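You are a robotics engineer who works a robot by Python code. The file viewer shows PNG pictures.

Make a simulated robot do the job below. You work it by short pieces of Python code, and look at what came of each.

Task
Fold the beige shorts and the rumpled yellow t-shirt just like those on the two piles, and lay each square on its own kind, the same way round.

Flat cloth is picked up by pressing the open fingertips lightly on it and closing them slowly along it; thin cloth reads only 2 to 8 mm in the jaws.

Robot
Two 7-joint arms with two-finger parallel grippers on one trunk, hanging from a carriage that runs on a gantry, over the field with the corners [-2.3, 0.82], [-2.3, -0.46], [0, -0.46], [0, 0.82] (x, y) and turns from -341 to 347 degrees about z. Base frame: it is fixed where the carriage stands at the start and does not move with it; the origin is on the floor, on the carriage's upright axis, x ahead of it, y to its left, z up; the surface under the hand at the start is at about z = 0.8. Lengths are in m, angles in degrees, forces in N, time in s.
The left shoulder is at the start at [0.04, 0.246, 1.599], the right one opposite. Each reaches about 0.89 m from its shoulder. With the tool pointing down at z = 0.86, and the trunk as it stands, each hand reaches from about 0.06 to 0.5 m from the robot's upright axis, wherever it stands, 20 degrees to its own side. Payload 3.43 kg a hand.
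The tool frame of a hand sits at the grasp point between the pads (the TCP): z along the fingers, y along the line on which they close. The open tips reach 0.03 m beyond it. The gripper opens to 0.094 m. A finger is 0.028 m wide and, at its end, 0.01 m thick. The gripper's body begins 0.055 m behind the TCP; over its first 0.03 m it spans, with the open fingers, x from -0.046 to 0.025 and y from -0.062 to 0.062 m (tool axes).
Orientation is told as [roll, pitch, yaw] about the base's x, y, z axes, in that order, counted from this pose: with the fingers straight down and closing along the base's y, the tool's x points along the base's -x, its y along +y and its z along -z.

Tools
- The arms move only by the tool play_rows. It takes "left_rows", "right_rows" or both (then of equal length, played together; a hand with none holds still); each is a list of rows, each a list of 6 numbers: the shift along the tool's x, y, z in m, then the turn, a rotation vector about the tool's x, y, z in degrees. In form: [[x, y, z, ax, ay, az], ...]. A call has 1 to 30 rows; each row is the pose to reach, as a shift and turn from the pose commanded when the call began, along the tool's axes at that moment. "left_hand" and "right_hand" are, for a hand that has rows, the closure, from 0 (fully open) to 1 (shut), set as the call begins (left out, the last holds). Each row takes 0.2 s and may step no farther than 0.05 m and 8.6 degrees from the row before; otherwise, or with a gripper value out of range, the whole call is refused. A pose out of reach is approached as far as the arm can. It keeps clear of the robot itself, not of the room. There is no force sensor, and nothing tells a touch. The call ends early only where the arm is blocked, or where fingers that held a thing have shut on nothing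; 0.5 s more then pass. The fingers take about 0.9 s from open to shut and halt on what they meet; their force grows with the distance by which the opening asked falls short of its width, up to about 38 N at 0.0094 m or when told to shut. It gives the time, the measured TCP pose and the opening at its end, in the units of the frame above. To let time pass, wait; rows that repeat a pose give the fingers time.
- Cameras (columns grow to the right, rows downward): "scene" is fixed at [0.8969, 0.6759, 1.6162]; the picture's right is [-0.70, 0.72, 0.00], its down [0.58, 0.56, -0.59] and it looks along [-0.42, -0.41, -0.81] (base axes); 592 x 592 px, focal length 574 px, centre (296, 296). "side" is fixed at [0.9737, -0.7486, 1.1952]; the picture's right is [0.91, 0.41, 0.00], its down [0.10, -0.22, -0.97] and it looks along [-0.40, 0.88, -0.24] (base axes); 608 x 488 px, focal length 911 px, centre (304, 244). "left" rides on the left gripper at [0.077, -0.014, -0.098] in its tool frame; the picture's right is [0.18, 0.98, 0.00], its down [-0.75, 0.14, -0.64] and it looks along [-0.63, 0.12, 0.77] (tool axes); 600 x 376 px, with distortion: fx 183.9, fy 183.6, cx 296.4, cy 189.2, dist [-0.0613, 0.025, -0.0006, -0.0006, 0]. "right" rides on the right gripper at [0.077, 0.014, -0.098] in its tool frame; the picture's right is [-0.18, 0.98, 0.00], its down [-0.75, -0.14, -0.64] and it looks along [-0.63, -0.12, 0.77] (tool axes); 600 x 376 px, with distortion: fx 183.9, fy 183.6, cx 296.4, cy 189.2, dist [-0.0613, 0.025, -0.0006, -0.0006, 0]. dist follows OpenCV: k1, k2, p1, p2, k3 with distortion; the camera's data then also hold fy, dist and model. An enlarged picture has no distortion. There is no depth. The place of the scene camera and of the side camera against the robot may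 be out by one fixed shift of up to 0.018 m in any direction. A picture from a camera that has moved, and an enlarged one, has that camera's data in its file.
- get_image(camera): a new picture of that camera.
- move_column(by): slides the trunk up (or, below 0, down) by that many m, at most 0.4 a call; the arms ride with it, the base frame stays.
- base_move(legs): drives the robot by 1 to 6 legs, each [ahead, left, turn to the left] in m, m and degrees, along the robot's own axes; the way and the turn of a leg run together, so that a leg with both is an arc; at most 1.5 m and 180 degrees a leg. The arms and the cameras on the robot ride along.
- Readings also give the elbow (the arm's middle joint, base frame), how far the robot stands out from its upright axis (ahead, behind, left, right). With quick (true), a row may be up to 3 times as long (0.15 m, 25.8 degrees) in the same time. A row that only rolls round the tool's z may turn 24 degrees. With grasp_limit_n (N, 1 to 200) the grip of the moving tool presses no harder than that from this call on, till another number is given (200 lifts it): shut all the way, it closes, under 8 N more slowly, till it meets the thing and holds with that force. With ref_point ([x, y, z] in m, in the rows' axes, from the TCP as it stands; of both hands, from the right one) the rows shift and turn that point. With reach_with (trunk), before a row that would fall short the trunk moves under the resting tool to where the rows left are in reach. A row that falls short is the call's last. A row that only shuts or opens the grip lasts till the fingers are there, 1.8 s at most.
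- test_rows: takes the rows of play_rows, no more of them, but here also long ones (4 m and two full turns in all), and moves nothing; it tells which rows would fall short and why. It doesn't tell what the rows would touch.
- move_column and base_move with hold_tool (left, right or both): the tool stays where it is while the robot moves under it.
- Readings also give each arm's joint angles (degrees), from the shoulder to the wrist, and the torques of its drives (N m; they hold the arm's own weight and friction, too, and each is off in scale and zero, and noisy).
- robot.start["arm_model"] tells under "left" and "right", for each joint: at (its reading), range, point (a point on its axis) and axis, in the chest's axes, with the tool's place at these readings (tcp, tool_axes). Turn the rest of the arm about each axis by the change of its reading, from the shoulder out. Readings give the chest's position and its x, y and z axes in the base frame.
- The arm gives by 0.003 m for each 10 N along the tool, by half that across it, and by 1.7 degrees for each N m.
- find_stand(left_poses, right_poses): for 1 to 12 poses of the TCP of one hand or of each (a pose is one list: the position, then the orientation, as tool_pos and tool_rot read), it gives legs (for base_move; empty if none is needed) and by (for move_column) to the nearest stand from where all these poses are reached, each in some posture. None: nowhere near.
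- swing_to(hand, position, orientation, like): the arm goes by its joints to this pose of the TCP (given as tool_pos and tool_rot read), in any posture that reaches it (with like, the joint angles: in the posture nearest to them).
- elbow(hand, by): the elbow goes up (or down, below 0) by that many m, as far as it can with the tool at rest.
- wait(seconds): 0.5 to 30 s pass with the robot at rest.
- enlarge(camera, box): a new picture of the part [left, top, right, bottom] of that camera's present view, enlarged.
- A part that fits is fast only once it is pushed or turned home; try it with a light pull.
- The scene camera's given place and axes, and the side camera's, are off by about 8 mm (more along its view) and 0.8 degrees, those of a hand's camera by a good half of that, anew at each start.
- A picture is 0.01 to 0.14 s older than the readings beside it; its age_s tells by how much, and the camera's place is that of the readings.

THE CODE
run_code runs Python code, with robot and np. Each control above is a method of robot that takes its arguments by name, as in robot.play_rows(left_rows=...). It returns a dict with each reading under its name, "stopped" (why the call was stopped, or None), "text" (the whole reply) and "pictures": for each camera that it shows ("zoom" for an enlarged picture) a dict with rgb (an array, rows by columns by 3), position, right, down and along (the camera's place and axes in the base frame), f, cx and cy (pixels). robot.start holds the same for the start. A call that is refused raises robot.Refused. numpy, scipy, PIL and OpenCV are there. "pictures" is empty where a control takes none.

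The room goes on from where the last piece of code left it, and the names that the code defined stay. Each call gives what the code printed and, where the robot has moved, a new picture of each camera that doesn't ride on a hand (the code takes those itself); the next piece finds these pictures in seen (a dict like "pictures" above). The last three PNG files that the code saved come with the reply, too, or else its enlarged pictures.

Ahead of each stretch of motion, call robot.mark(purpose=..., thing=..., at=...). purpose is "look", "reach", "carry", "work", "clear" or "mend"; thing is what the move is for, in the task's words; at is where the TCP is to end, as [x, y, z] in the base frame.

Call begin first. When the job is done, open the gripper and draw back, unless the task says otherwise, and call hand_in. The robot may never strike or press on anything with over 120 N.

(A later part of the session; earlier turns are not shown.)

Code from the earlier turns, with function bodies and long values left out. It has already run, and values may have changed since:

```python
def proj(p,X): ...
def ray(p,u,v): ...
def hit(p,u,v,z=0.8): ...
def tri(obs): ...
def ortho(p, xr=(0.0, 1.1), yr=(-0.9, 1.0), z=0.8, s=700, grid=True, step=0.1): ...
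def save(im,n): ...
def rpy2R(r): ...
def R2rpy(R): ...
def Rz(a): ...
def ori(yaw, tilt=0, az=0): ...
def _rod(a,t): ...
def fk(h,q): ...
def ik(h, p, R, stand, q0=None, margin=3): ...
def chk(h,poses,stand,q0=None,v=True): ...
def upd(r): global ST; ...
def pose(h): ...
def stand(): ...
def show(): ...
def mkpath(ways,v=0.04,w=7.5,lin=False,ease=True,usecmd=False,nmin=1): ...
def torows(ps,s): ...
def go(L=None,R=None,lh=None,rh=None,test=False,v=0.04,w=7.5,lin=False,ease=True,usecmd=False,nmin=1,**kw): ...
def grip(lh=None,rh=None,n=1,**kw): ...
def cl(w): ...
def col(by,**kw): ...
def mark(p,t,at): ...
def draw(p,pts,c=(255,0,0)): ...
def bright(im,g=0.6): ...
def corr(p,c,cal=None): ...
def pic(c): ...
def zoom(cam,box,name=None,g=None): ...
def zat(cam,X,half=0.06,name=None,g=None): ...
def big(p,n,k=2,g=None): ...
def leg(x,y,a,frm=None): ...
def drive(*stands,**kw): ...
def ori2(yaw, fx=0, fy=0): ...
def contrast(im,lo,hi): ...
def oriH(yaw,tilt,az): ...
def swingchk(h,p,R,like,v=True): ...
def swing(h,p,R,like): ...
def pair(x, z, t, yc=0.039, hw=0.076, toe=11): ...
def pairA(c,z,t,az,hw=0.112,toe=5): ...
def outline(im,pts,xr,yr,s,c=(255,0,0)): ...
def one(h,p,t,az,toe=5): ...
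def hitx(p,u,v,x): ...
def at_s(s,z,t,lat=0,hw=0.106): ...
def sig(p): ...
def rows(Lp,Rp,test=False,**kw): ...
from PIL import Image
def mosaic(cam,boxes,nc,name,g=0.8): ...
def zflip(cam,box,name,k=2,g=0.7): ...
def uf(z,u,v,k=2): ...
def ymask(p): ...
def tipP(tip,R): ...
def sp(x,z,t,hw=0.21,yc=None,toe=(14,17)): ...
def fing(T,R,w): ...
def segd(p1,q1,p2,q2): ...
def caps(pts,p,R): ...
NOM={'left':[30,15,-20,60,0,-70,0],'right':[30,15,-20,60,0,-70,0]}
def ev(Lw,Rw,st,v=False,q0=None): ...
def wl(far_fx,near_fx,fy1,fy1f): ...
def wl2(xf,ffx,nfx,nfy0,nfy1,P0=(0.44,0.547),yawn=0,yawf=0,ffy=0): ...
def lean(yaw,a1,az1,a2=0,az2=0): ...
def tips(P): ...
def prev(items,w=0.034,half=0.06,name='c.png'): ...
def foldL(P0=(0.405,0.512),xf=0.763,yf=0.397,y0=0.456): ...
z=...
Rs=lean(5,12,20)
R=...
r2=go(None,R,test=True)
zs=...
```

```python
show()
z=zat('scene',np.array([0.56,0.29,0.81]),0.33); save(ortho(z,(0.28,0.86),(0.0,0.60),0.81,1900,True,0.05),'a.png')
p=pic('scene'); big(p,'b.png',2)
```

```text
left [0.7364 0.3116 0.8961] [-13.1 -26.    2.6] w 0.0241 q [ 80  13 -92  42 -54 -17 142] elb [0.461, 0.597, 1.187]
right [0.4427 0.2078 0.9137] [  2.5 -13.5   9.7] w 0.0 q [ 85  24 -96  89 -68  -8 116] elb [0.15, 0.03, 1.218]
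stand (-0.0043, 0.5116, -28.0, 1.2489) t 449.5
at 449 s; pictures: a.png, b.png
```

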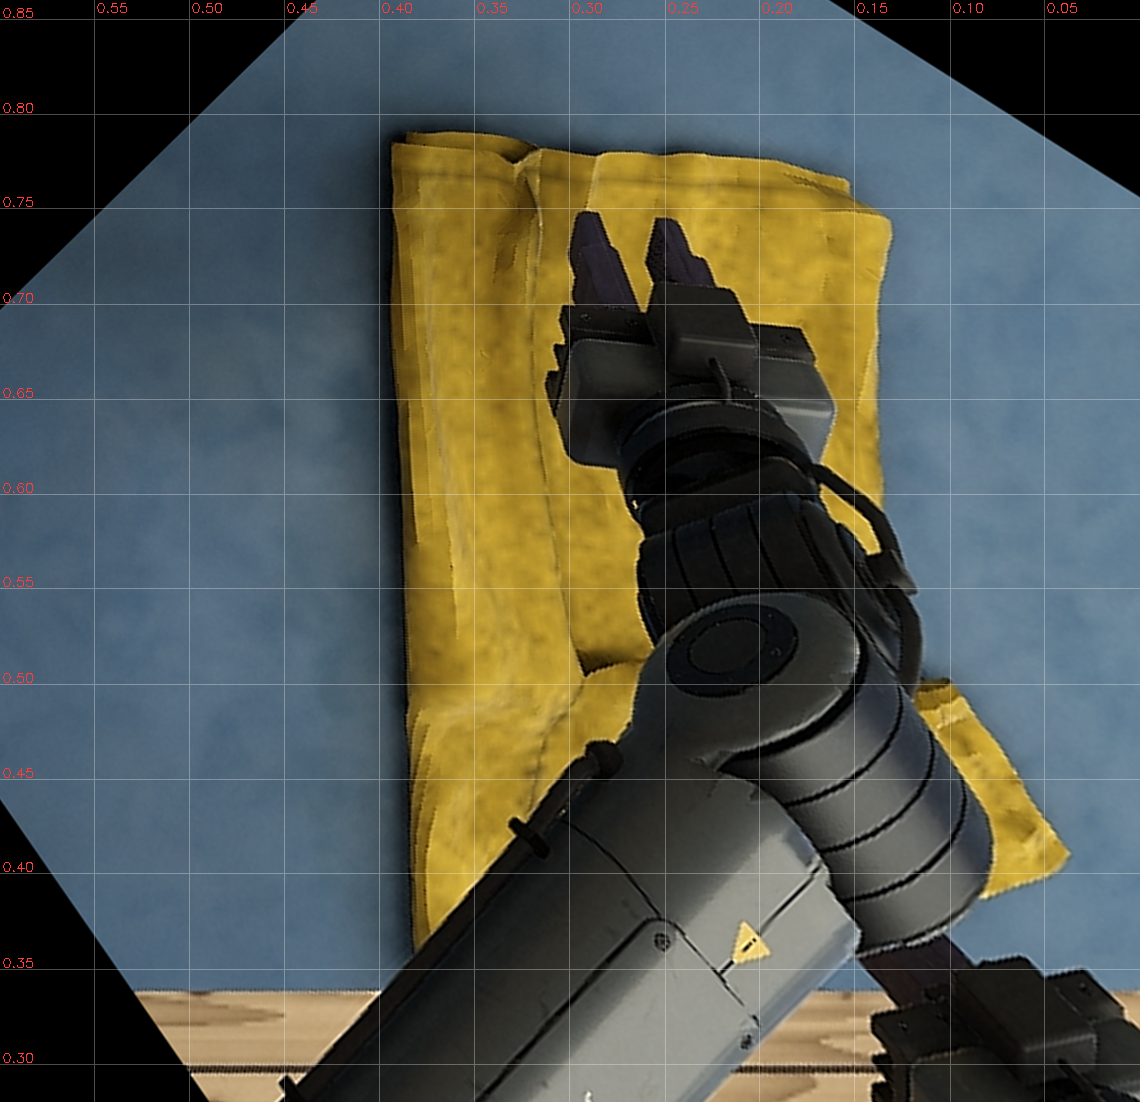

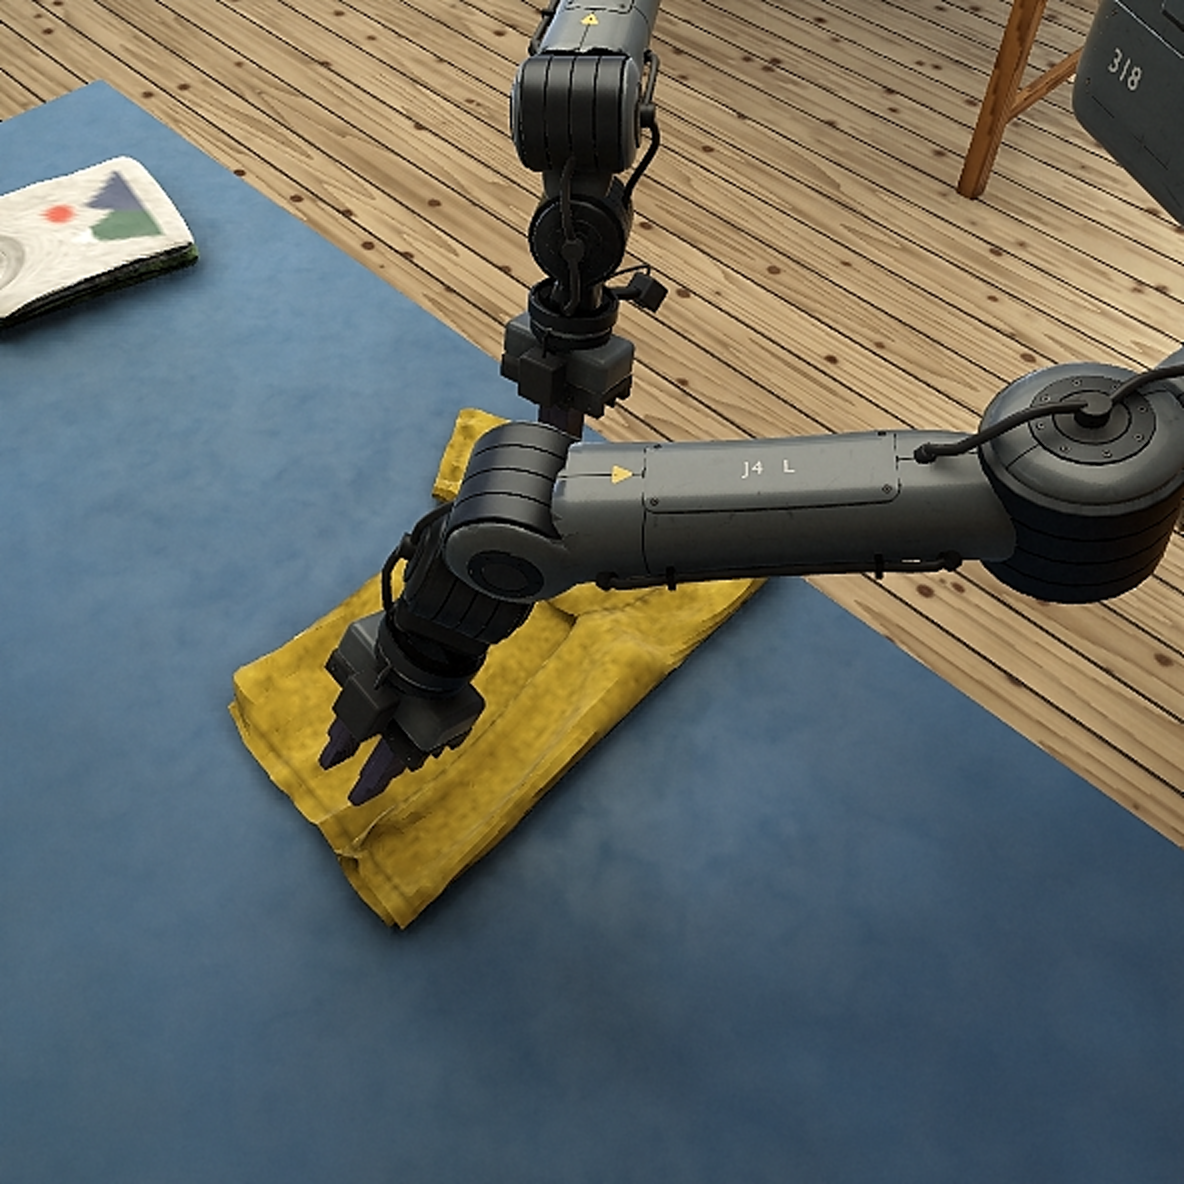

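```python
print(NOM)
for c in ('left','right'):
    p=pic(c); big(p,c+'.png',2)
```

```text
{'left': [30, 15, -20, 60, 0, -70, 0], 'right': [30, 15, -20, 60, 0, -70, 0]}
at 449 s; pictures: left.png, right.png
```

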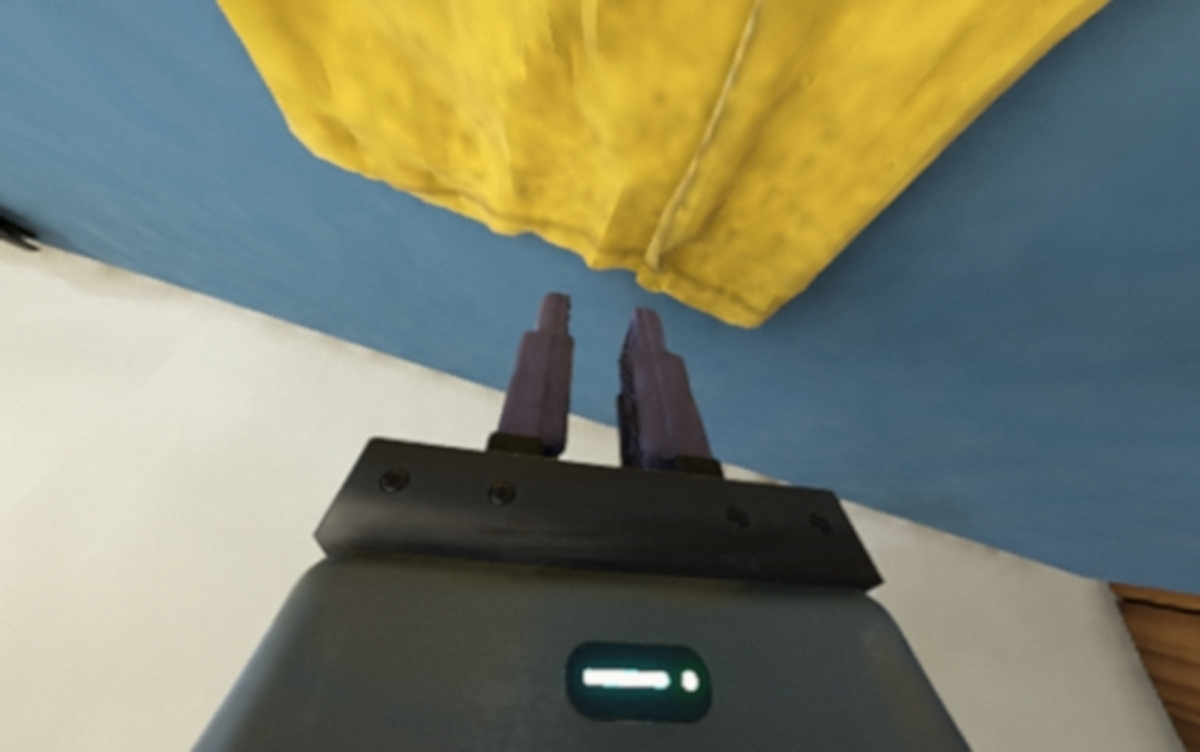

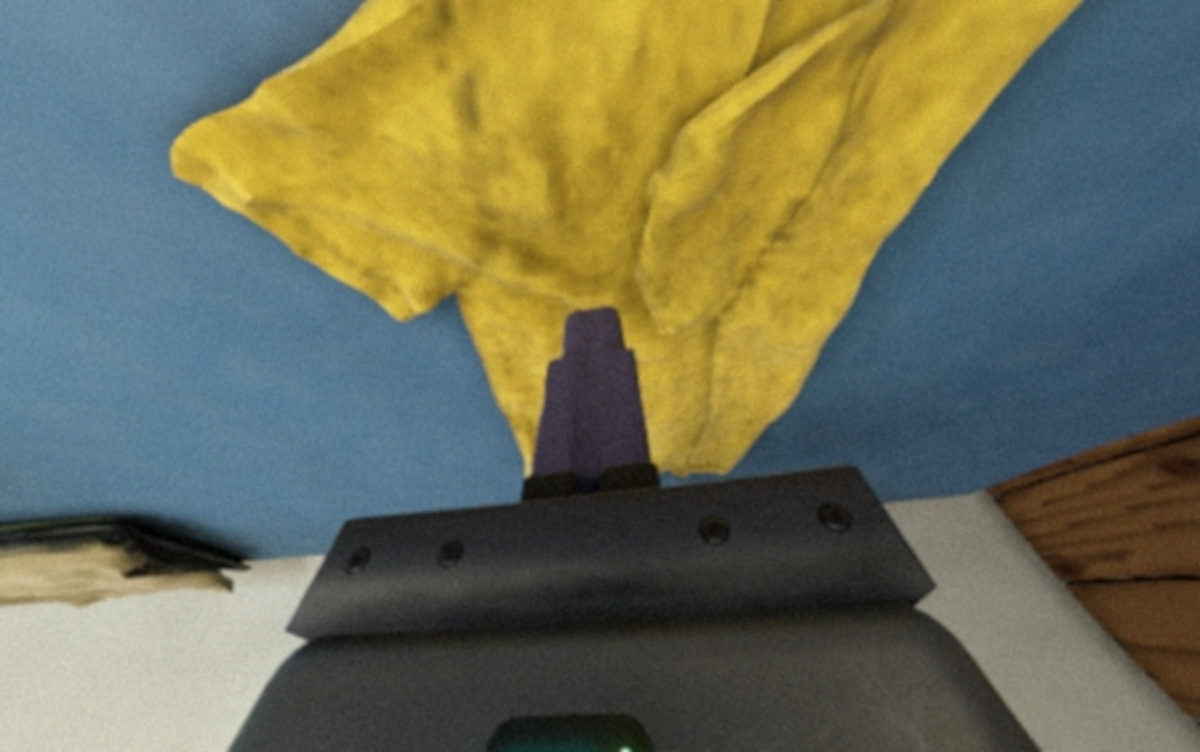

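```python
def foldR(P0=(0.408,0.062),xf=0.735,yf=0.203,y0=0.148,l0=(10,-58),l1=(30,-25),yaw=(-62,45)):
    near=[];far=[]
    for th in (0,35,65,95,125,155,180):
        s=th/180;c=np.cos(np.radians(th));sn=np.sin(np.radians(th))
        rn=yf-P0[1]-0.007*s;rf=yf-y0-0.005*s;k=min(1,s*1.6)
        near.append(tipP((P0[0],yf-rn*c,0.8035+0.024*s+rn*sn*0.93),lean(yaw[0]+(yaw[1]-yaw[0])*s,l0[0]+(l1[0]-l0[0])*k,l0[1]+(l1[1]-l0[1])*s)))
        far.append(tipP((xf,yf-rf*c,0.8035+0.016*s+rf*sn*0.92),ori2(0,11+11*s,-8*s)))
    return near,far
q0={'left':[80,13,-92,42,-54,-17,142],'right':[85,24,-96,89,-68,-8,116]}
near,far=foldR()
for st in [(0,y,a,z) for y in (0.26,0.32,0.38) for a in (-28,-38) for z in (1.25,)]:
    print(st,np.round(ev(far,near,st,q0=q0),3))
q0m={'right':q0['left'],'left':q0['right']}
for st in [(0,y,a,1.25) for y in (0.05,0.10) for a in (20,27)]:
    print('mirror',st,np.round(ev(near,far,st),3))
ev(far,near,(0,0.32,-28,1.25),v=True,q0=q0)
mosaic('scene',[[100,310,200,410]],1,'a.png',0.9) if False else None
z=zat('scene',np.array([0.75,0.16,0.81]),0.07,'a.png',0.9)
```

```text
(0, 0.26, -28, 1.25) [0.081 0.148 3.   ]
(0, 0.26, -38, 1.25) [0.055 0.153 3.   ]
(0, 0.32, -28, 1.25) [0.069 0.148 3.   ]
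(0, 0.32, -38, 1.25) [0.042 0.153 3.   ]
(0, 0.38, -28, 1.25) [0.052 0.152 3.   ]
(0, 0.38, -38, 1.25) [0.021 0.137 3.   ]
mirror (0, 0.05, 20, 1.25) [0.023 0.005 3.   ]
mirror (0, 0.05, 27, 1.25) [ 0.002 -0.004  3.   ]
mirror (0, 0.1, 20, 1.25) [ 0.001 -0.024  3.   ]
mirror (0, 0.1, 27, 1.25) [ 0.011 -0.023  3.   ]
left [0.729 0.148 0.833] [  80   -5 -144   16  -50   34  163] 0.013 [0.42 0.32 1.17]
right [0.405 0.066 0.833] [ 53  13 -68  75 -81 -46 169] 0.047 [ 0.14 -0.09  1.06]
  clear 0.148
left [0.728 0.16  0.864] [  84   -2 -138   22  -53   29  160] 0.000 [0.43 0.33 1.19]
right [0.403 0.095 0.911] [ 78  13 -92  87 -81 -24 169] 0.047 [ 0.19 -0.11  1.18]
  clear 0.121
left [0.727 0.182 0.883] [  92    9 -130   44  -53   16  163] 0.000 [0.46 0.39 1.24]
right [0.4   0.152 0.957] [  93    2 -101   92  -81  -14  169] 0.039 [ 0.23 -0.06  1.26]
  clear 0.111
left [0.726 0.21  0.889] [  95   17 -129   56  -50    9  165] 0.000 [0.48 0.43 1.26]
right [0.398 0.224 0.97 ] [ 101  -13 -106   93  -81  -11  169] 0.026 [0.25 0.03 1.3 ]
  clear 0.105
left [0.725 0.235 0.882] [  96   23 -129   64  -47    4  165] 0.000 [0.49 0.46 1.26]
right [0.396 0.29  0.95 ] [ 100  -20 -107   96  -81  -18  166] 0.018 [0.26 0.07 1.29]
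  clear 0.112
left [0.725 0.252 0.865] [  95   27 -130   68  -43    0  165] 0.000 [0.49 0.49 1.26]
right [0.395 0.333 0.903] [  85  -20 -105   90  -81  -32  142] 0.027 [0.26 0.07 1.21]
  clear 0.140
left [0.724 0.257 0.847] [  93   28 -130   69  -40   -3  165] 0.000 [0.49 0.49 1.25]
right [0.394 0.343 0.853] [  68  -20 -102   80  -81  -49  116] 0.019 [0.24 0.08 1.13]
  clear 0.171
at 449 s; pictures: a.png
```

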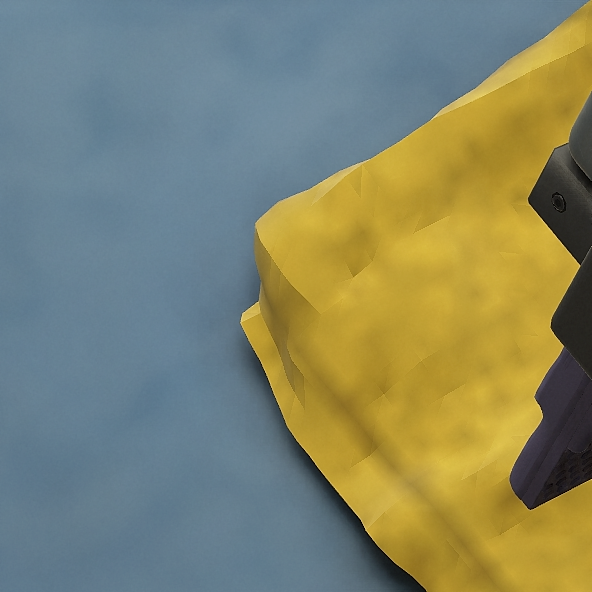

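```python
show()
res=[]
for yaw0,l0 in ((-50,(10,-50)),(-50,(12,0))):
  near,far=foldR(yaw=(yaw0,42),l0=l0,l1=(26,-10))
  for st in [(0,y,a,z) for y in (0.32,0.38,0.44) for a in (-32,-40,-48) for z in (1.25,)]:
    e=ev(far,near,st,q0=q0);res.append((e,st,yaw0,l0));print(yaw0,l0,st,np.round(e,3))
```

```text
left [0.7364 0.3116 0.8961] [-13.1 -26.    2.6] w 0.0241 q [ 80  13 -92  42 -54 -17 142] elb [0.461, 0.597, 1.187]
right [0.4427 0.2078 0.9137] [  2.5 -13.5   9.7] w 0.0 q [ 85  24 -96  89 -68  -8 116] elb [0.15, 0.03, 1.218]
stand (-0.0043, 0.5116, -28.0, 1.2489) t 449.5
-50 (10, -50) (0, 0.32, -32, 1.25) [0.029 0.135 3.   ]
-50 (10, -50) (0, 0.32, -40, 1.25) [0.034 0.125 3.   ]
-50 (10, -50) (0, 0.32, -48, 1.25) [0.027 0.138 3.   ]
-50 (10, -50) (0, 0.38, -32, 1.25) [0.036 0.139 3.   ]
-50 (10, -50) (0, 0.38, -40, 1.25) [0.005 0.129 3.   ]
-50 (10, -50) (0, 0.38, -48, 1.25) [0.017 0.131 3.   ]
-50 (10, -50) (0, 0.44, -32, 1.25) [0.072 0.148 3.   ]
-50 (10, -50) (0, 0.44, -40, 1.25) [0.04  0.145 3.   ]
-50 (10, -50) (0, 0.44, -48, 1.25) [0.023 0.088 3.   ]
-50 (12, 0) (0, 0.32, -32, 1.25) [0.008 0.128 3.   ]
-50 (12, 0) (0, 0.32, -40, 1.25) [0.029 0.118 3.   ]
-50 (12, 0) (0, 0.32, -48, 1.25) [0.029 0.127 3.   ]
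-50 (12, 0) (0, 0.38, -32, 1.25) [0.036 0.172 3.   ]
-50 (12, 0) (0, 0.38, -40, 1.25) [0.005 0.147 3.   ]
-50 (12, 0) (0, 0.38, -48, 1.25) [0.012 0.138 3.   ]
-50 (12, 0) (0, 0.44, -32, 1.25) [0.072 0.174 3.   ]
-50 (12, 0) (0, 0.44, -40, 1.25) [0.04  0.174 3.   ]
-50 (12, 0) (0, 0.44, -48, 1.25) [0.023 0.128 3.   ]
at 449 s; pictures: none, as the robot has not moved
```

```python
def foldR(P0=(0.408,0.062),xf=0.732,yf=0.203,y0=0.148,l0=(12,0),l1=(26,-10),yaw=(-50,42),f0=(14,-3),f1=(22,-8),ths=(0,35,65,95,125,155,180)):
    near=[];far=[]
    for th in ths:
        s=th/180;c=np.cos(np.radians(th));sn=np.sin(np.radians(th))
        rn=yf-P0[1]-0.007*s;rf=yf-y0-0.005*s;k=min(1,s*1.6)
        near.append(tipP((P0[0],yf-rn*c,0.8035+0.024*s+rn*sn*0.93),lean(yaw[0]+(yaw[1]-yaw[0])*s,l0[0]+(l1[0]-l0[0])*k,l0[1]+(l1[1]-l0[1])*s)))
        far.append(tipP((xf,yf-rf*c,0.8035+0.016*s+rf*sn*0.92),ori2(0,f0[0]+(f1[0]-f0[0])*k,f0[1]+(f1[1]-f0[1])*s)))
    return near,far
near,far=foldR()
for st in [(0,y,a,z) for y in (0.33,0.35,0.37) for a in (-33,-36,-39) for z in (1.25,)]:
    print(st,np.round(ev(far,near,st,q0=q0),3))
ev(far,near,(0,0.35,-36,1.25),v=True,q0=q0)
```

```text
(0, 0.33, -33, 1.25) [0.004 0.129 3.   ]
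(0, 0.33, -36, 1.25) [0.012 0.131 3.   ]
(0, 0.33, -39, 1.25) [0.02  0.127 3.   ]
(0, 0.35, -33, 1.25) [0.    0.141 3.   ]
(0, 0.35, -36, 1.25) [0.   0.13 3.  ]
(0, 0.35, -39, 1.25) [0.007 0.133 3.   ]
(0, 0.37, -33, 1.25) [0.008 0.147 3.   ]
(0, 0.37, -36, 1.25) [0.    0.147 3.   ]
(0, 0.37, -39, 1.25) [0.    0.136 3.   ]
left [0.725 0.15  0.833] [ 77   7 -99  17 -63  -2 138] 0.000 [0.45 0.34 1.17]
right [0.402 0.062 0.833] [ 66  14 -84  82 -75 -29 165] 0.000 [ 0.11 -0.09  1.12]
  clear 0.167
left [0.723 0.161 0.864] [ 80  20 -96  42 -64 -12 147] 0.000 [0.49 0.41 1.19]
right [0.4   0.089 0.911] [ 73  14 -83  94 -81 -27 161] 0.000 [ 0.12 -0.1   1.16]
  clear 0.166
left [0.722 0.183 0.882] [ 81  28 -95  55 -65 -16 151] 0.000 [0.5  0.45 1.2 ]
right [0.398 0.145 0.957] [ 82   9 -88 101 -81 -24 160] 0.000 [ 0.15 -0.09  1.21]
  clear 0.164
left [0.721 0.21  0.888] [ 81  35 -94  65 -64 -19 153] 0.000 [0.51 0.49 1.2 ]
right [0.396 0.216 0.971] [ 87  -2 -92 102 -81 -26 157] 0.000 [ 0.18 -0.04  1.23]
  clear 0.154
left [0.721 0.236 0.881] [ 80  40 -95  71 -61 -21 153] 0.000 [0.51 0.52 1.2 ]
right [0.395 0.283 0.951] [ 87 -13 -97  98 -80 -29 149] 0.000 [0.21 0.02 1.23]
  clear 0.141
left [0.721 0.253 0.865] [ 78  43 -95  73 -58 -21 152] 0.000 [0.51 0.54 1.19]
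right [0.395 0.327 0.904] [ 78 -20 -99  88 -80 -36 132] 0.000 [0.22 0.07 1.18]
  clear 0.130
left [0.721 0.257 0.847] [ 76  43 -96  72 -55 -21 151] 0.000 [0.51 0.54 1.18]
right [0.395 0.339 0.854] [ 65 -20 -97  81 -79 -48 108] 0.000 [0.2  0.08 1.12]
  clear 0.151
at 449 s; pictures: none, as the robot has not moved
```

```python
near,far=foldR()
up=lambda P,d:(P[0]+np.array([0,0,d]),P[1])
mark('reach','yellow t-shirt, right side',far[0][0])
r=drive((-0.004,0.36,-36));show()
Lh=up(far[0],0.035);Rh=up(near[0],0.045)
r=go([Lh],[Rh],test=True)
if 'every row' in r['text']:
    go([Lh],[Rh],lh=cl(0.036),rh=cl(0.036));show()
    prev([('left',far[0]),('right',near[0])],0.036,0.07)
    z=zat('scene',np.array([0.56,0.25,0.81]),0.33); save(ortho(z,(0.28,0.86),(-0.05,0.50),0.81,1900,True,0.05),'a.png')
```

```text
stand (-0.0039, 0.3619, -35.7, 1.249)
left [0.7038 0.0616 0.8963] [-13.  -26.   -5.3] w 0.0241 q [ 80  13 -92  42 -54 -17 142] elb [0.47, 0.382, 1.187]
right [ 0.3992 -0.0006  0.9138] [  2.5 -13.5   1.8] w 0.0 q [ 85  24 -96  89 -68  -8 116] elb [0.084, -0.137, 1.218]
stand (-0.0039, 0.3619, -35.7, 1.249) t 451.4
8 rows; every row is in reach
left [0.7247 0.1494 0.8674] [ -3.2 -13.7   0.5] w 0.0359 q [  80    3 -105   12  -65    5  139] elb [0.437, 0.332, 1.182]
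right [0.4023 0.0616 0.8774] [  9.1  -7.8 -50.6] w 0.0359 q [ 77  15 -91  87 -74 -19 172] elb [0.116, -0.101, 1.172]
stand (-0.0039, 0.3617, -35.7, 1.2491) t 453.5
at 454 s; pictures: scene, side, c.png, a.png
```

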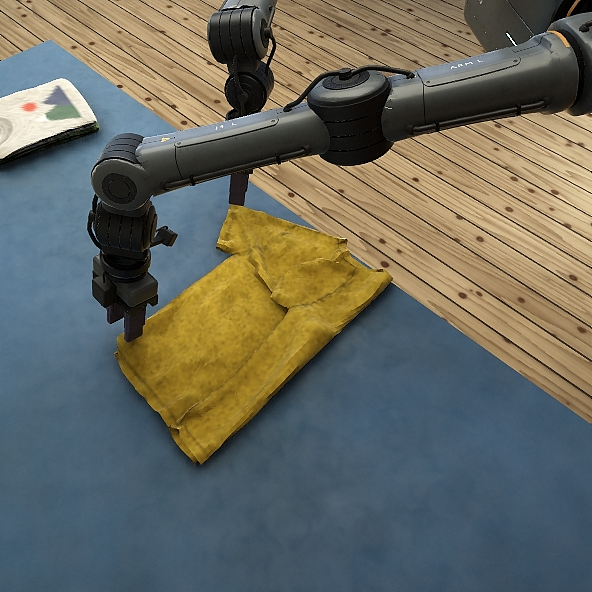

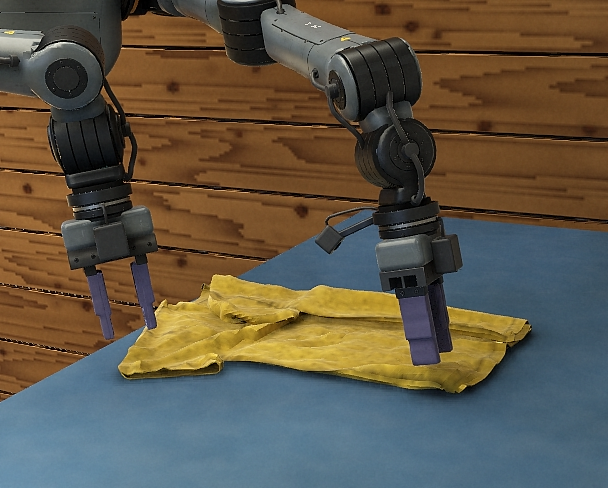

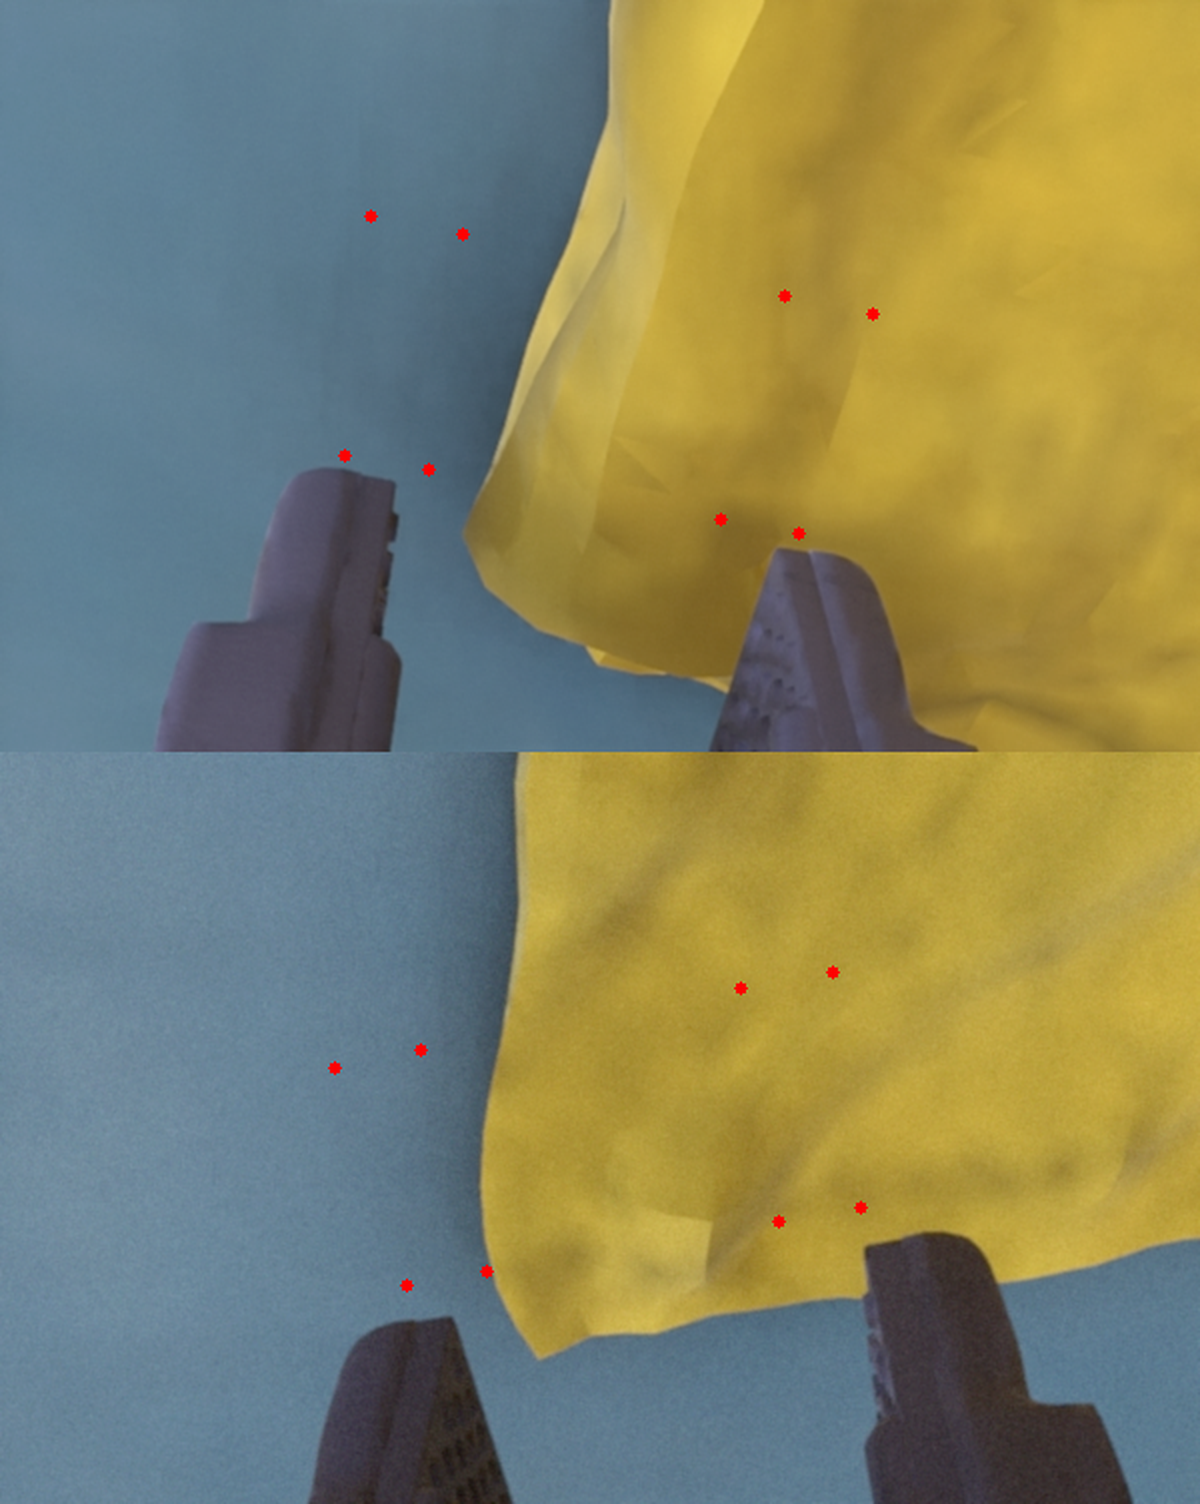

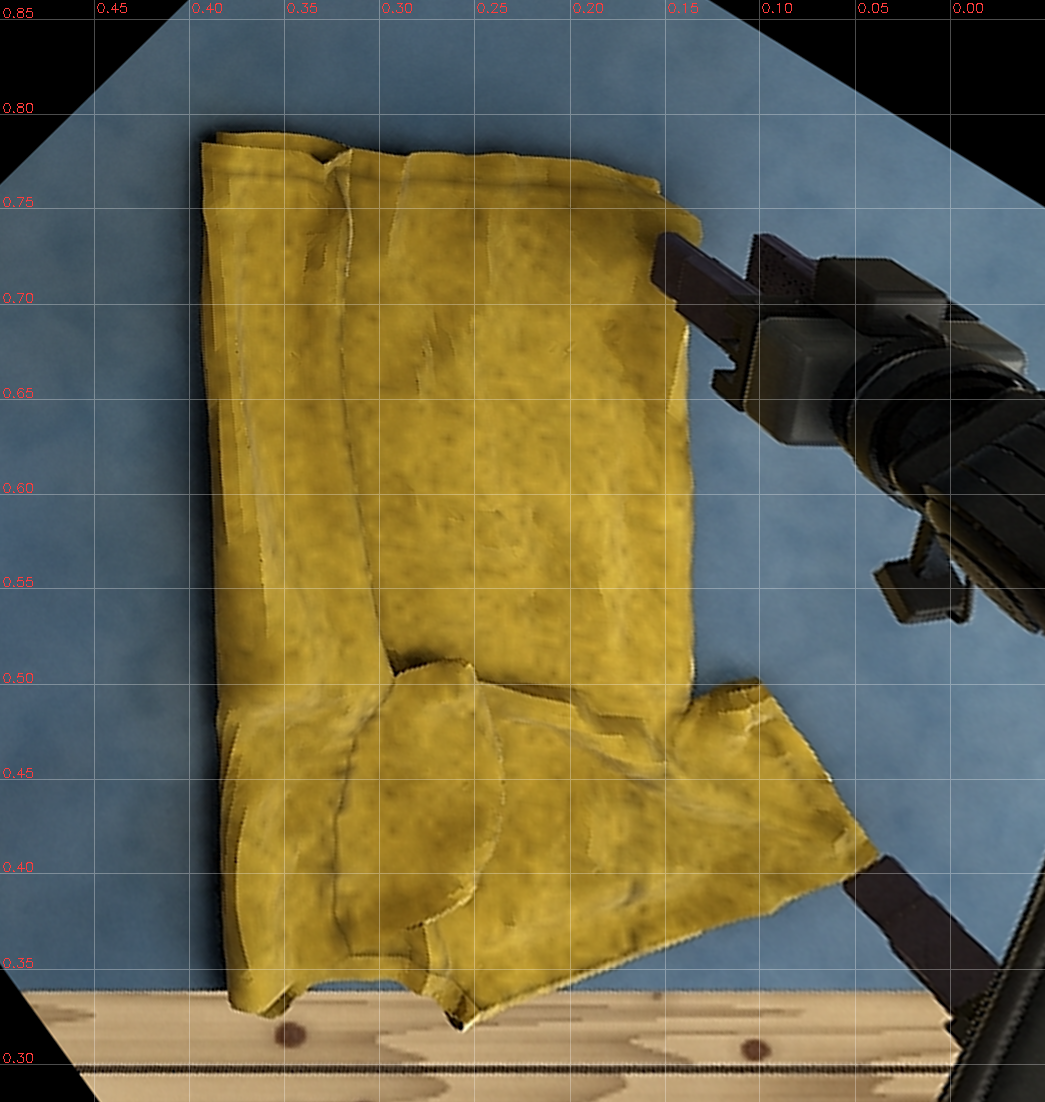

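```python
near,far=foldR(P0=(0.408,0.066),xf=0.732,y0=0.151,l0=(9,-42),yaw=(-46,42),f0=(14,0))
r=go([far[0]],[near[0]],test=True)
r=go(far,near,test=True)
print(np.round(ev(far,near,stand(),q0={'left':[80,3,-105,12,-65,5,139],'right':[77,15,-91,87,-74,-19,172]}),3))
prev([('left',far[0]),('right',near[0])],0.036,0.07)
zat('side',np.array([0.45,0.27,0.82]),0.16,'a.png',0.9);
zat('scene',np.array([0.43,0.28,0.82]),0.14,'b.png',0.9);
```

```text
2 rows; every row is in reach
15 rows; every row is in reach
[0.002 0.128 3.   ]
at 454 s; pictures: scene, side, c.png, a.png, b.png
```

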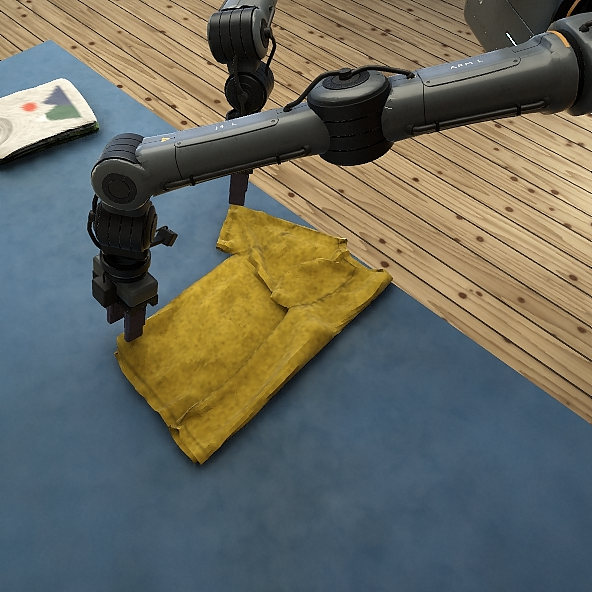

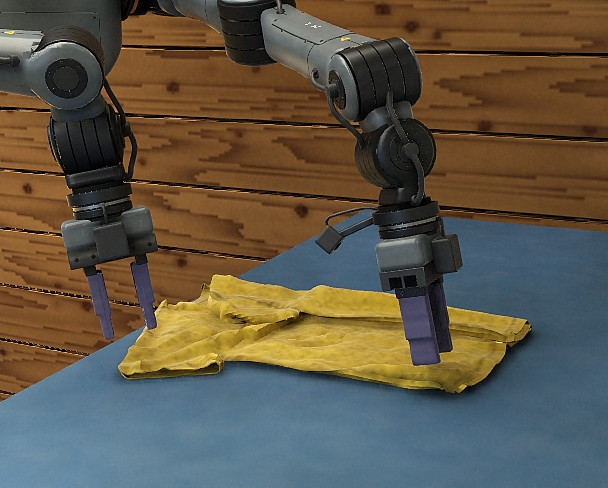

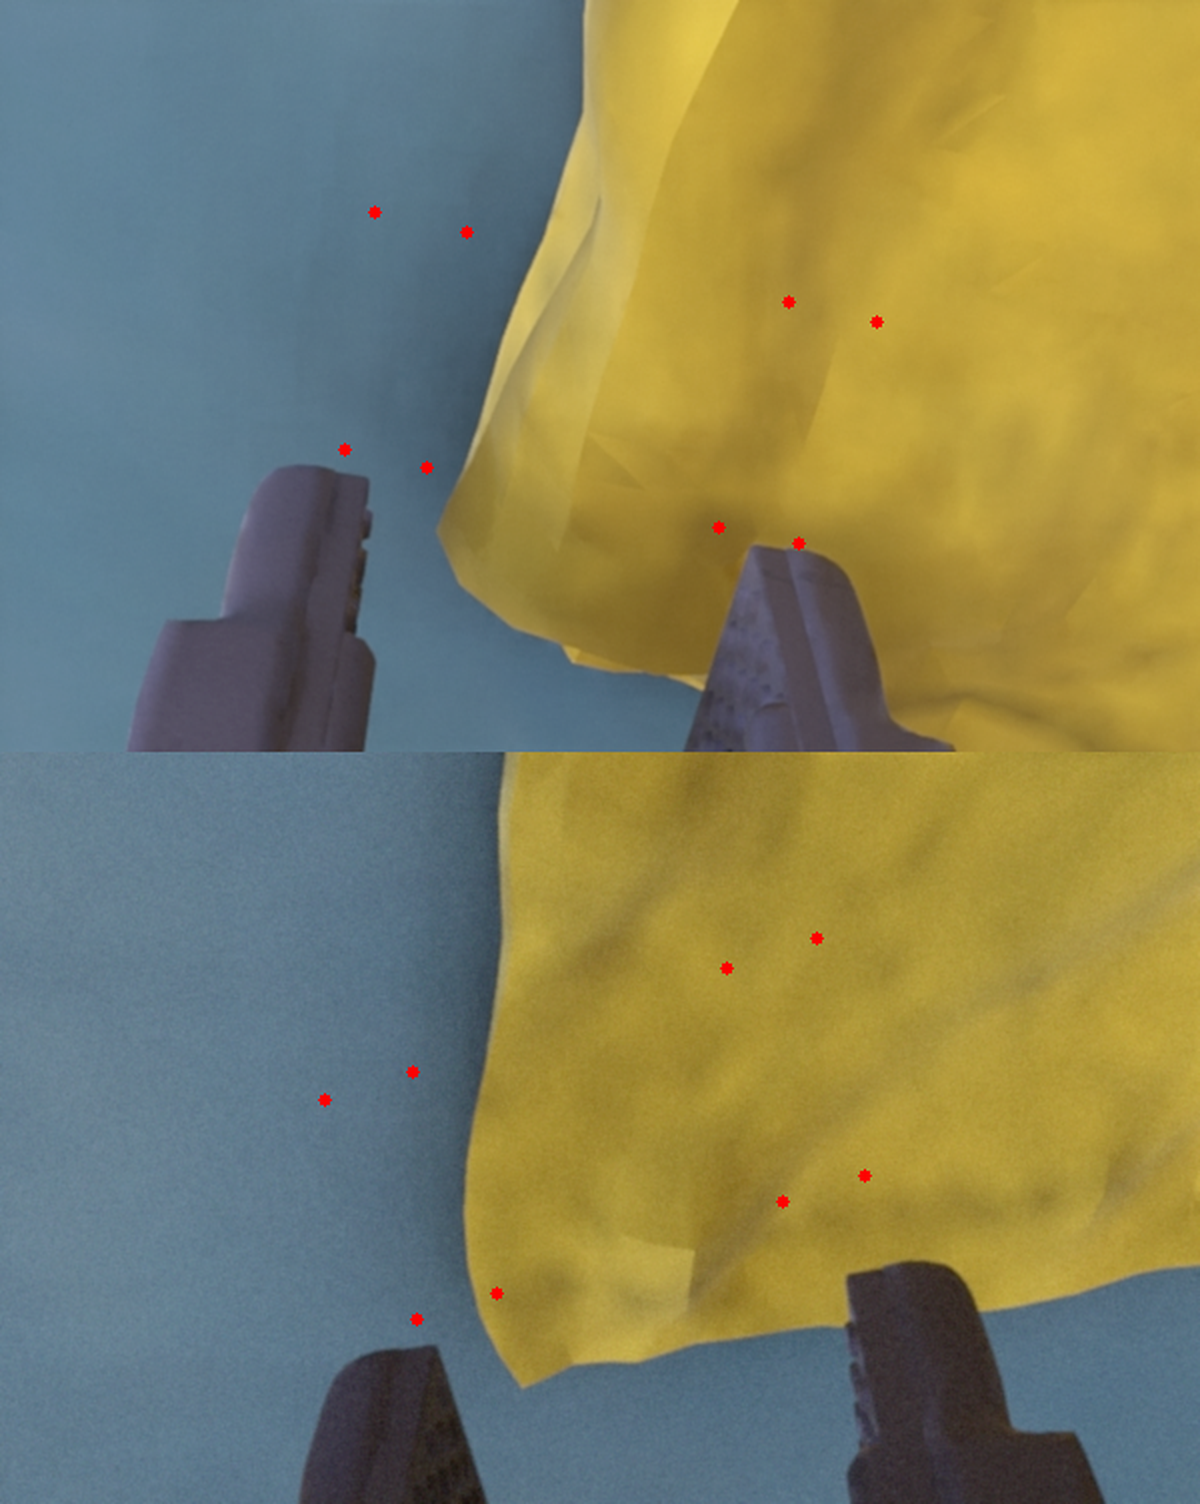

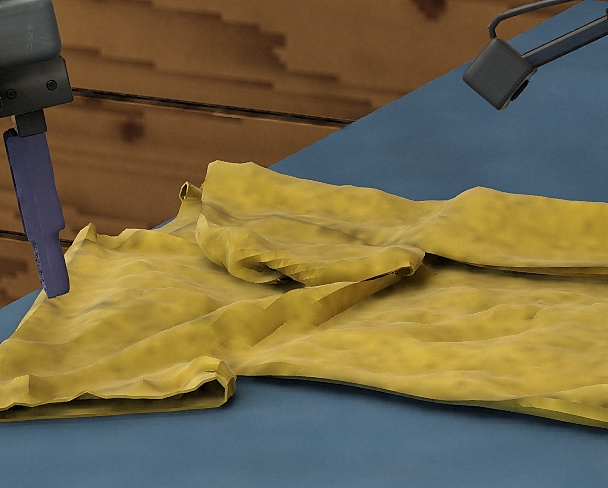

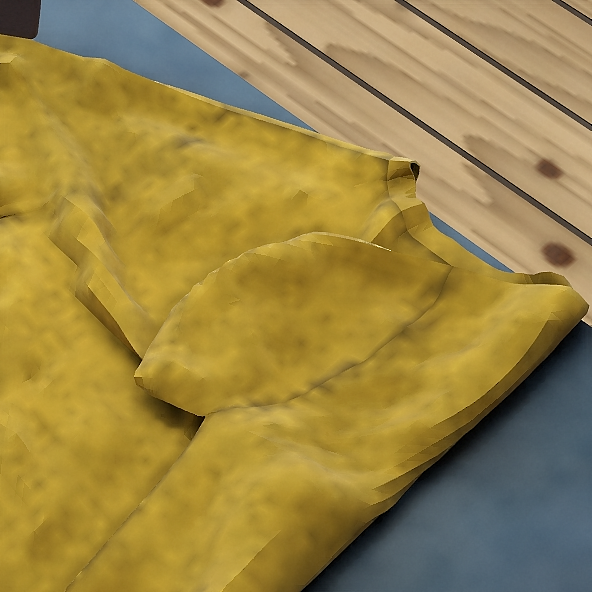

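```python
near,far=foldR(P0=(0.406,0.066),xf=0.732,y0=0.151,l0=(9,-42),yaw=(-46,42),f0=(14,0))
mark('reach','yellow t-shirt, right side',far[0][0])
go([far[0]],[near[0]],v=0.02)
grip(1,1);show()
prev([('left',pose('left')),('right',pose('right'))],0.003,0.07)
```

```text
widths 0.0033 0.0022
left [0.7256 0.1505 0.8338] [ -0.2 -14.3  -0.2] w 0.0033 q [  79   -1 -143   15  -51   31  165] elb [0.424, 0.325, 1.16]
right [0.4018 0.069  0.834 ] [  0.8  -9.  -46. ] w 0.0022 q [ 75   8 -97  78 -76 -21 169] elb [0.144, -0.065, 1.16]
stand (-0.0039, 0.3617, -35.7, 1.2489) t 457.0
at 457 s; pictures: scene, side, c.png
```

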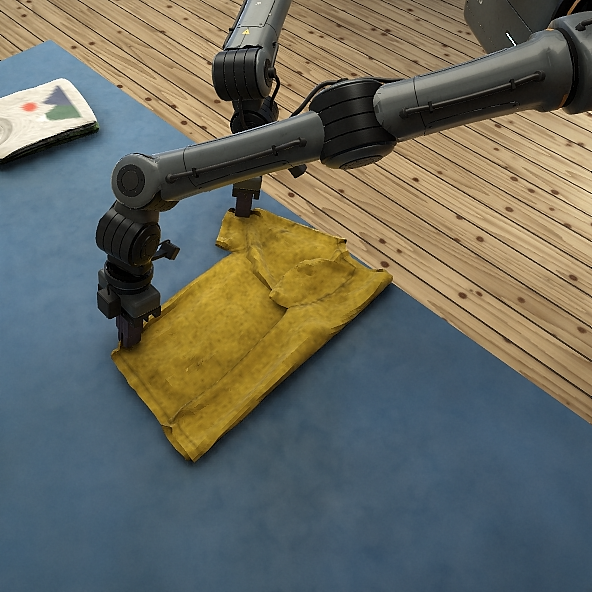

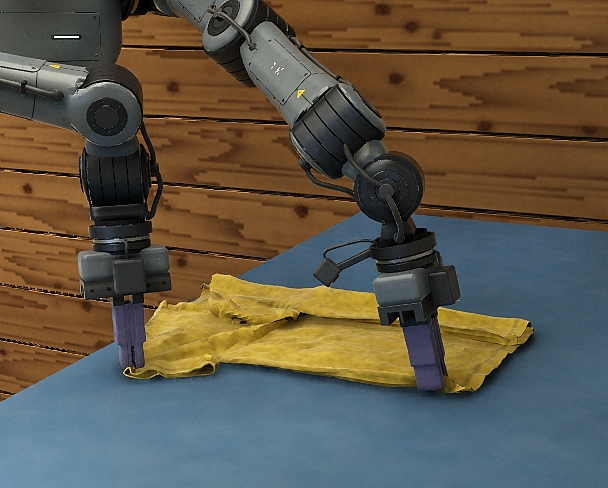

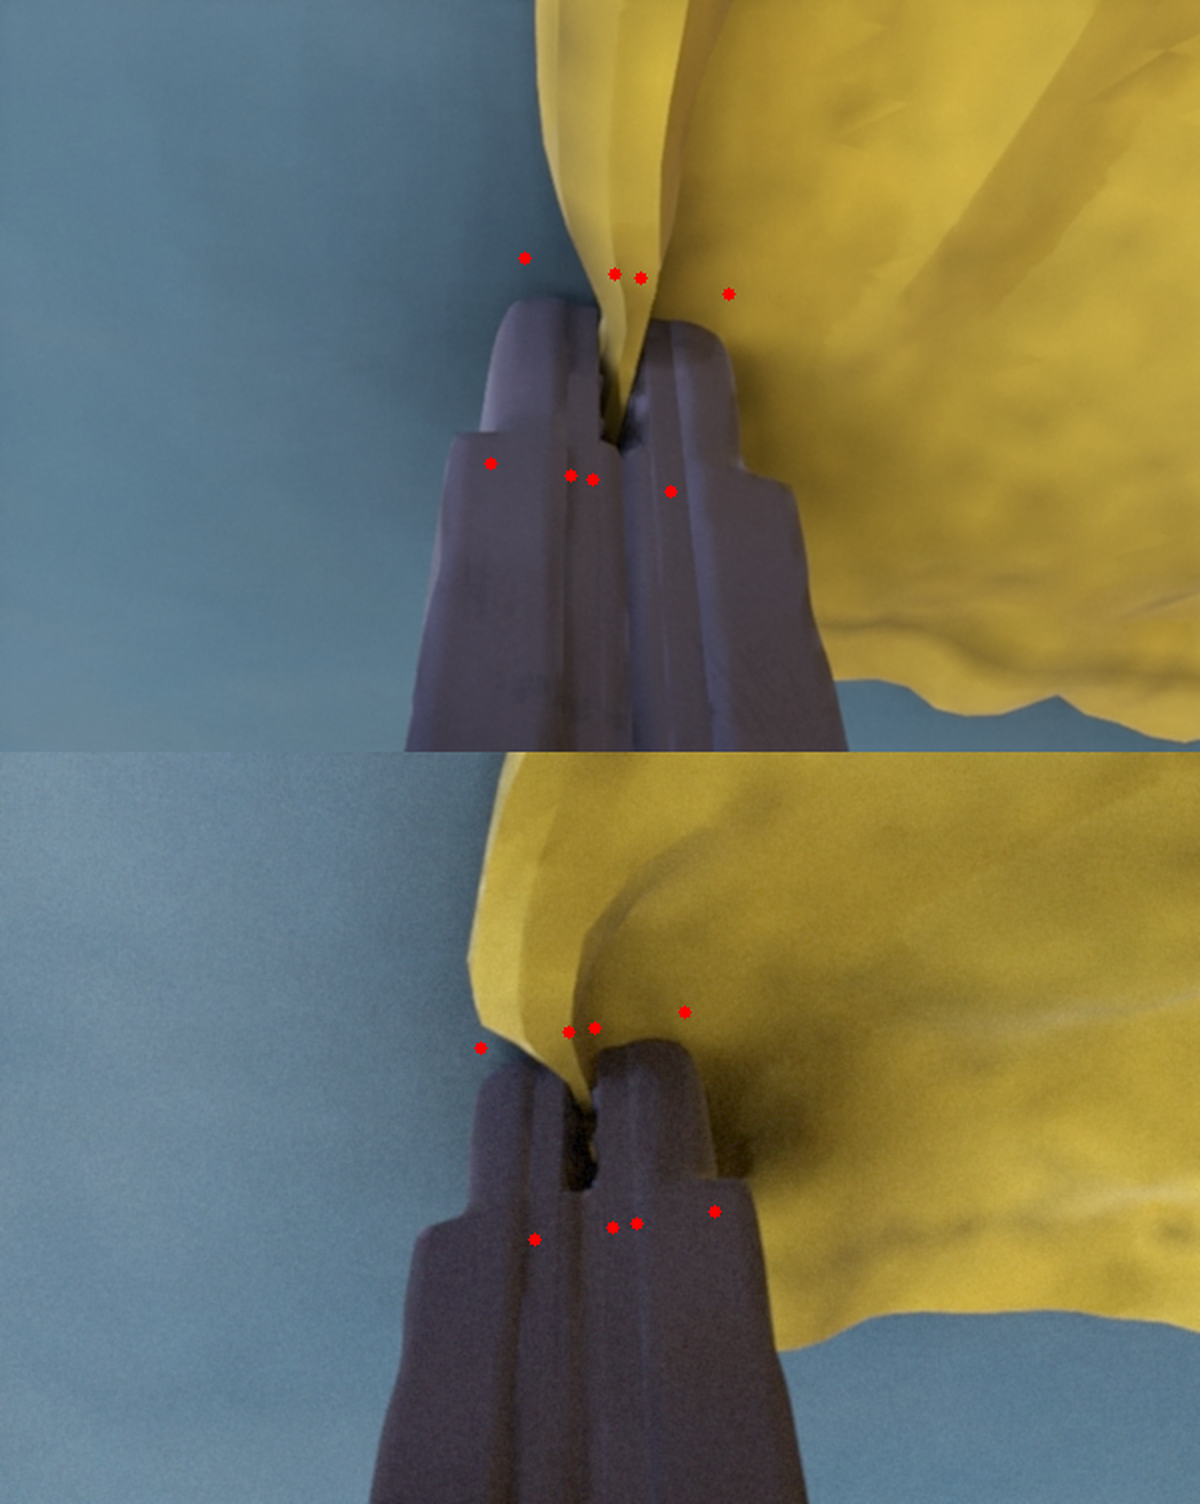

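```python
z=zat('scene',np.array([0.56,0.25,0.81]),0.33); save(ortho(z,(0.28,0.86),(-0.05,0.50),0.81,1900,True,0.05),'a.png')
```

```text
at 460 s; pictures: a.png
```

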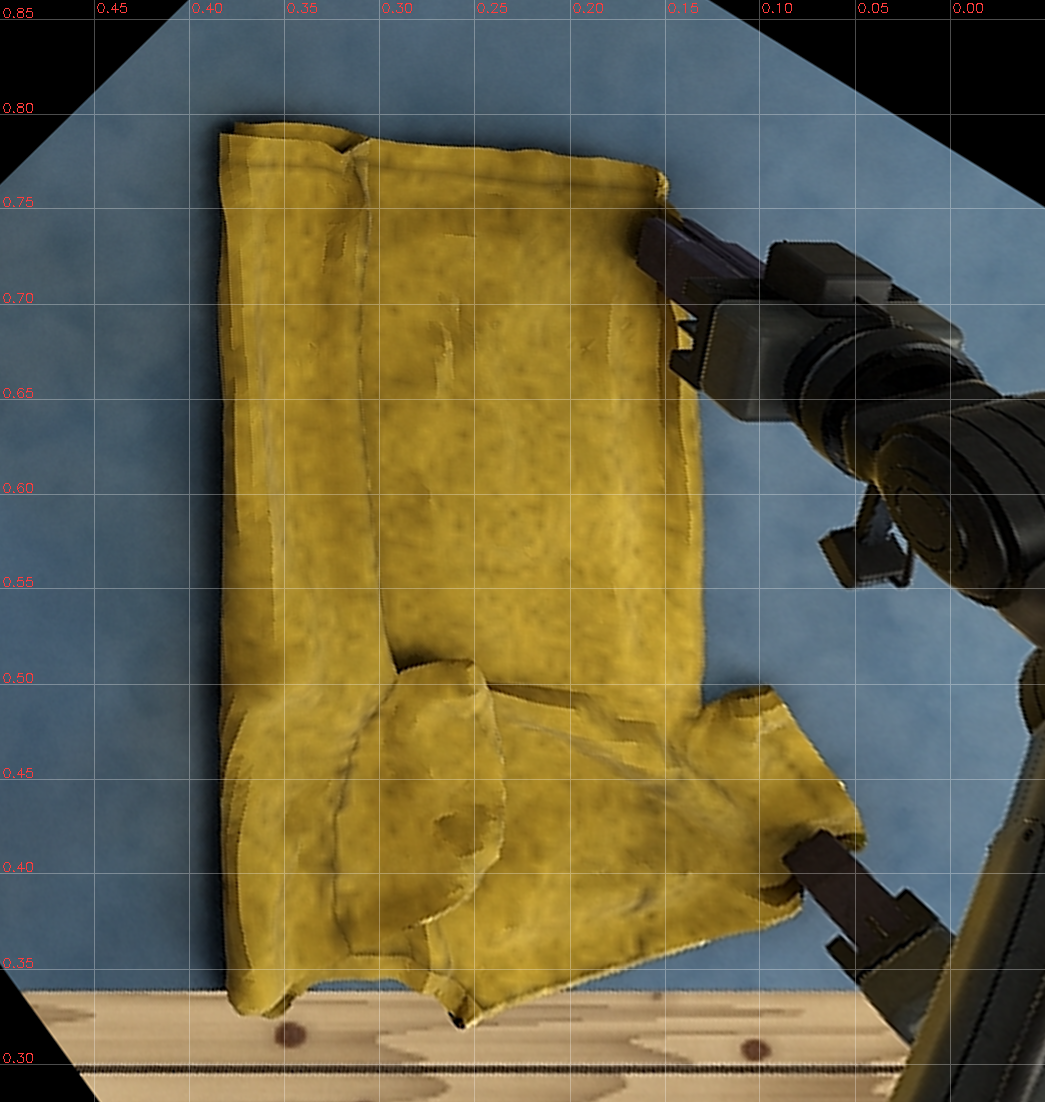

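```python
near,_=foldR(P0=(0.406,0.066),xf=0.732,y0=0.151,l0=(9,-42),yaw=(-46,42),f0=(14,0),yf=0.194)
_,far=foldR(P0=(0.406,0.066),xf=0.732,y0=0.151,l0=(9,-42),yaw=(-46,42),f0=(14,0),yf=0.197)
near[-1]=up(near[-1],0.006)
r=go(far[1:],near[1:],test=True,v=0.03)
if 'every row' in r['text']:
    mark('work','yellow t-shirt, fold right side in',near[-1][0])
    go(far[1:],near[1:],v=0.03);show()
    z=zat('scene',np.array([0.56,0.25,0.81]),0.33); save(ortho(z,(0.28,0.86),(-0.05,0.50),0.81,1900,True,0.05),'a.png')
    zat('side',np.array([0.55,0.25,0.82]),0.28,'b.png',0.9)
    a=[pic(c)['rgb'] for c in ('left','right')];Image.fromarray(np.vstack(a)).resize((1200,1504),Image.LANCZOS).save('c.png')
```

```text
14 rows; every row is in reach
left [0.7194 0.2422 0.8465] [ -7.9 -21.9   1.7] w 0.0033 q [ 72  38 -87  67 -59 -25 147] elb [0.503, 0.529, 1.162]
right [0.3928 0.317  0.8594] [-21.  -15.6  44.8] w 0.0022 q [  86  -21 -113   89  -66  -29  122] elb [0.22, 0.08, 1.214]
stand (-0.0039, 0.3617, -35.7, 1.2482) t 466.1
at 466 s; pictures: scene, side, a.png, b.png, c.png
```

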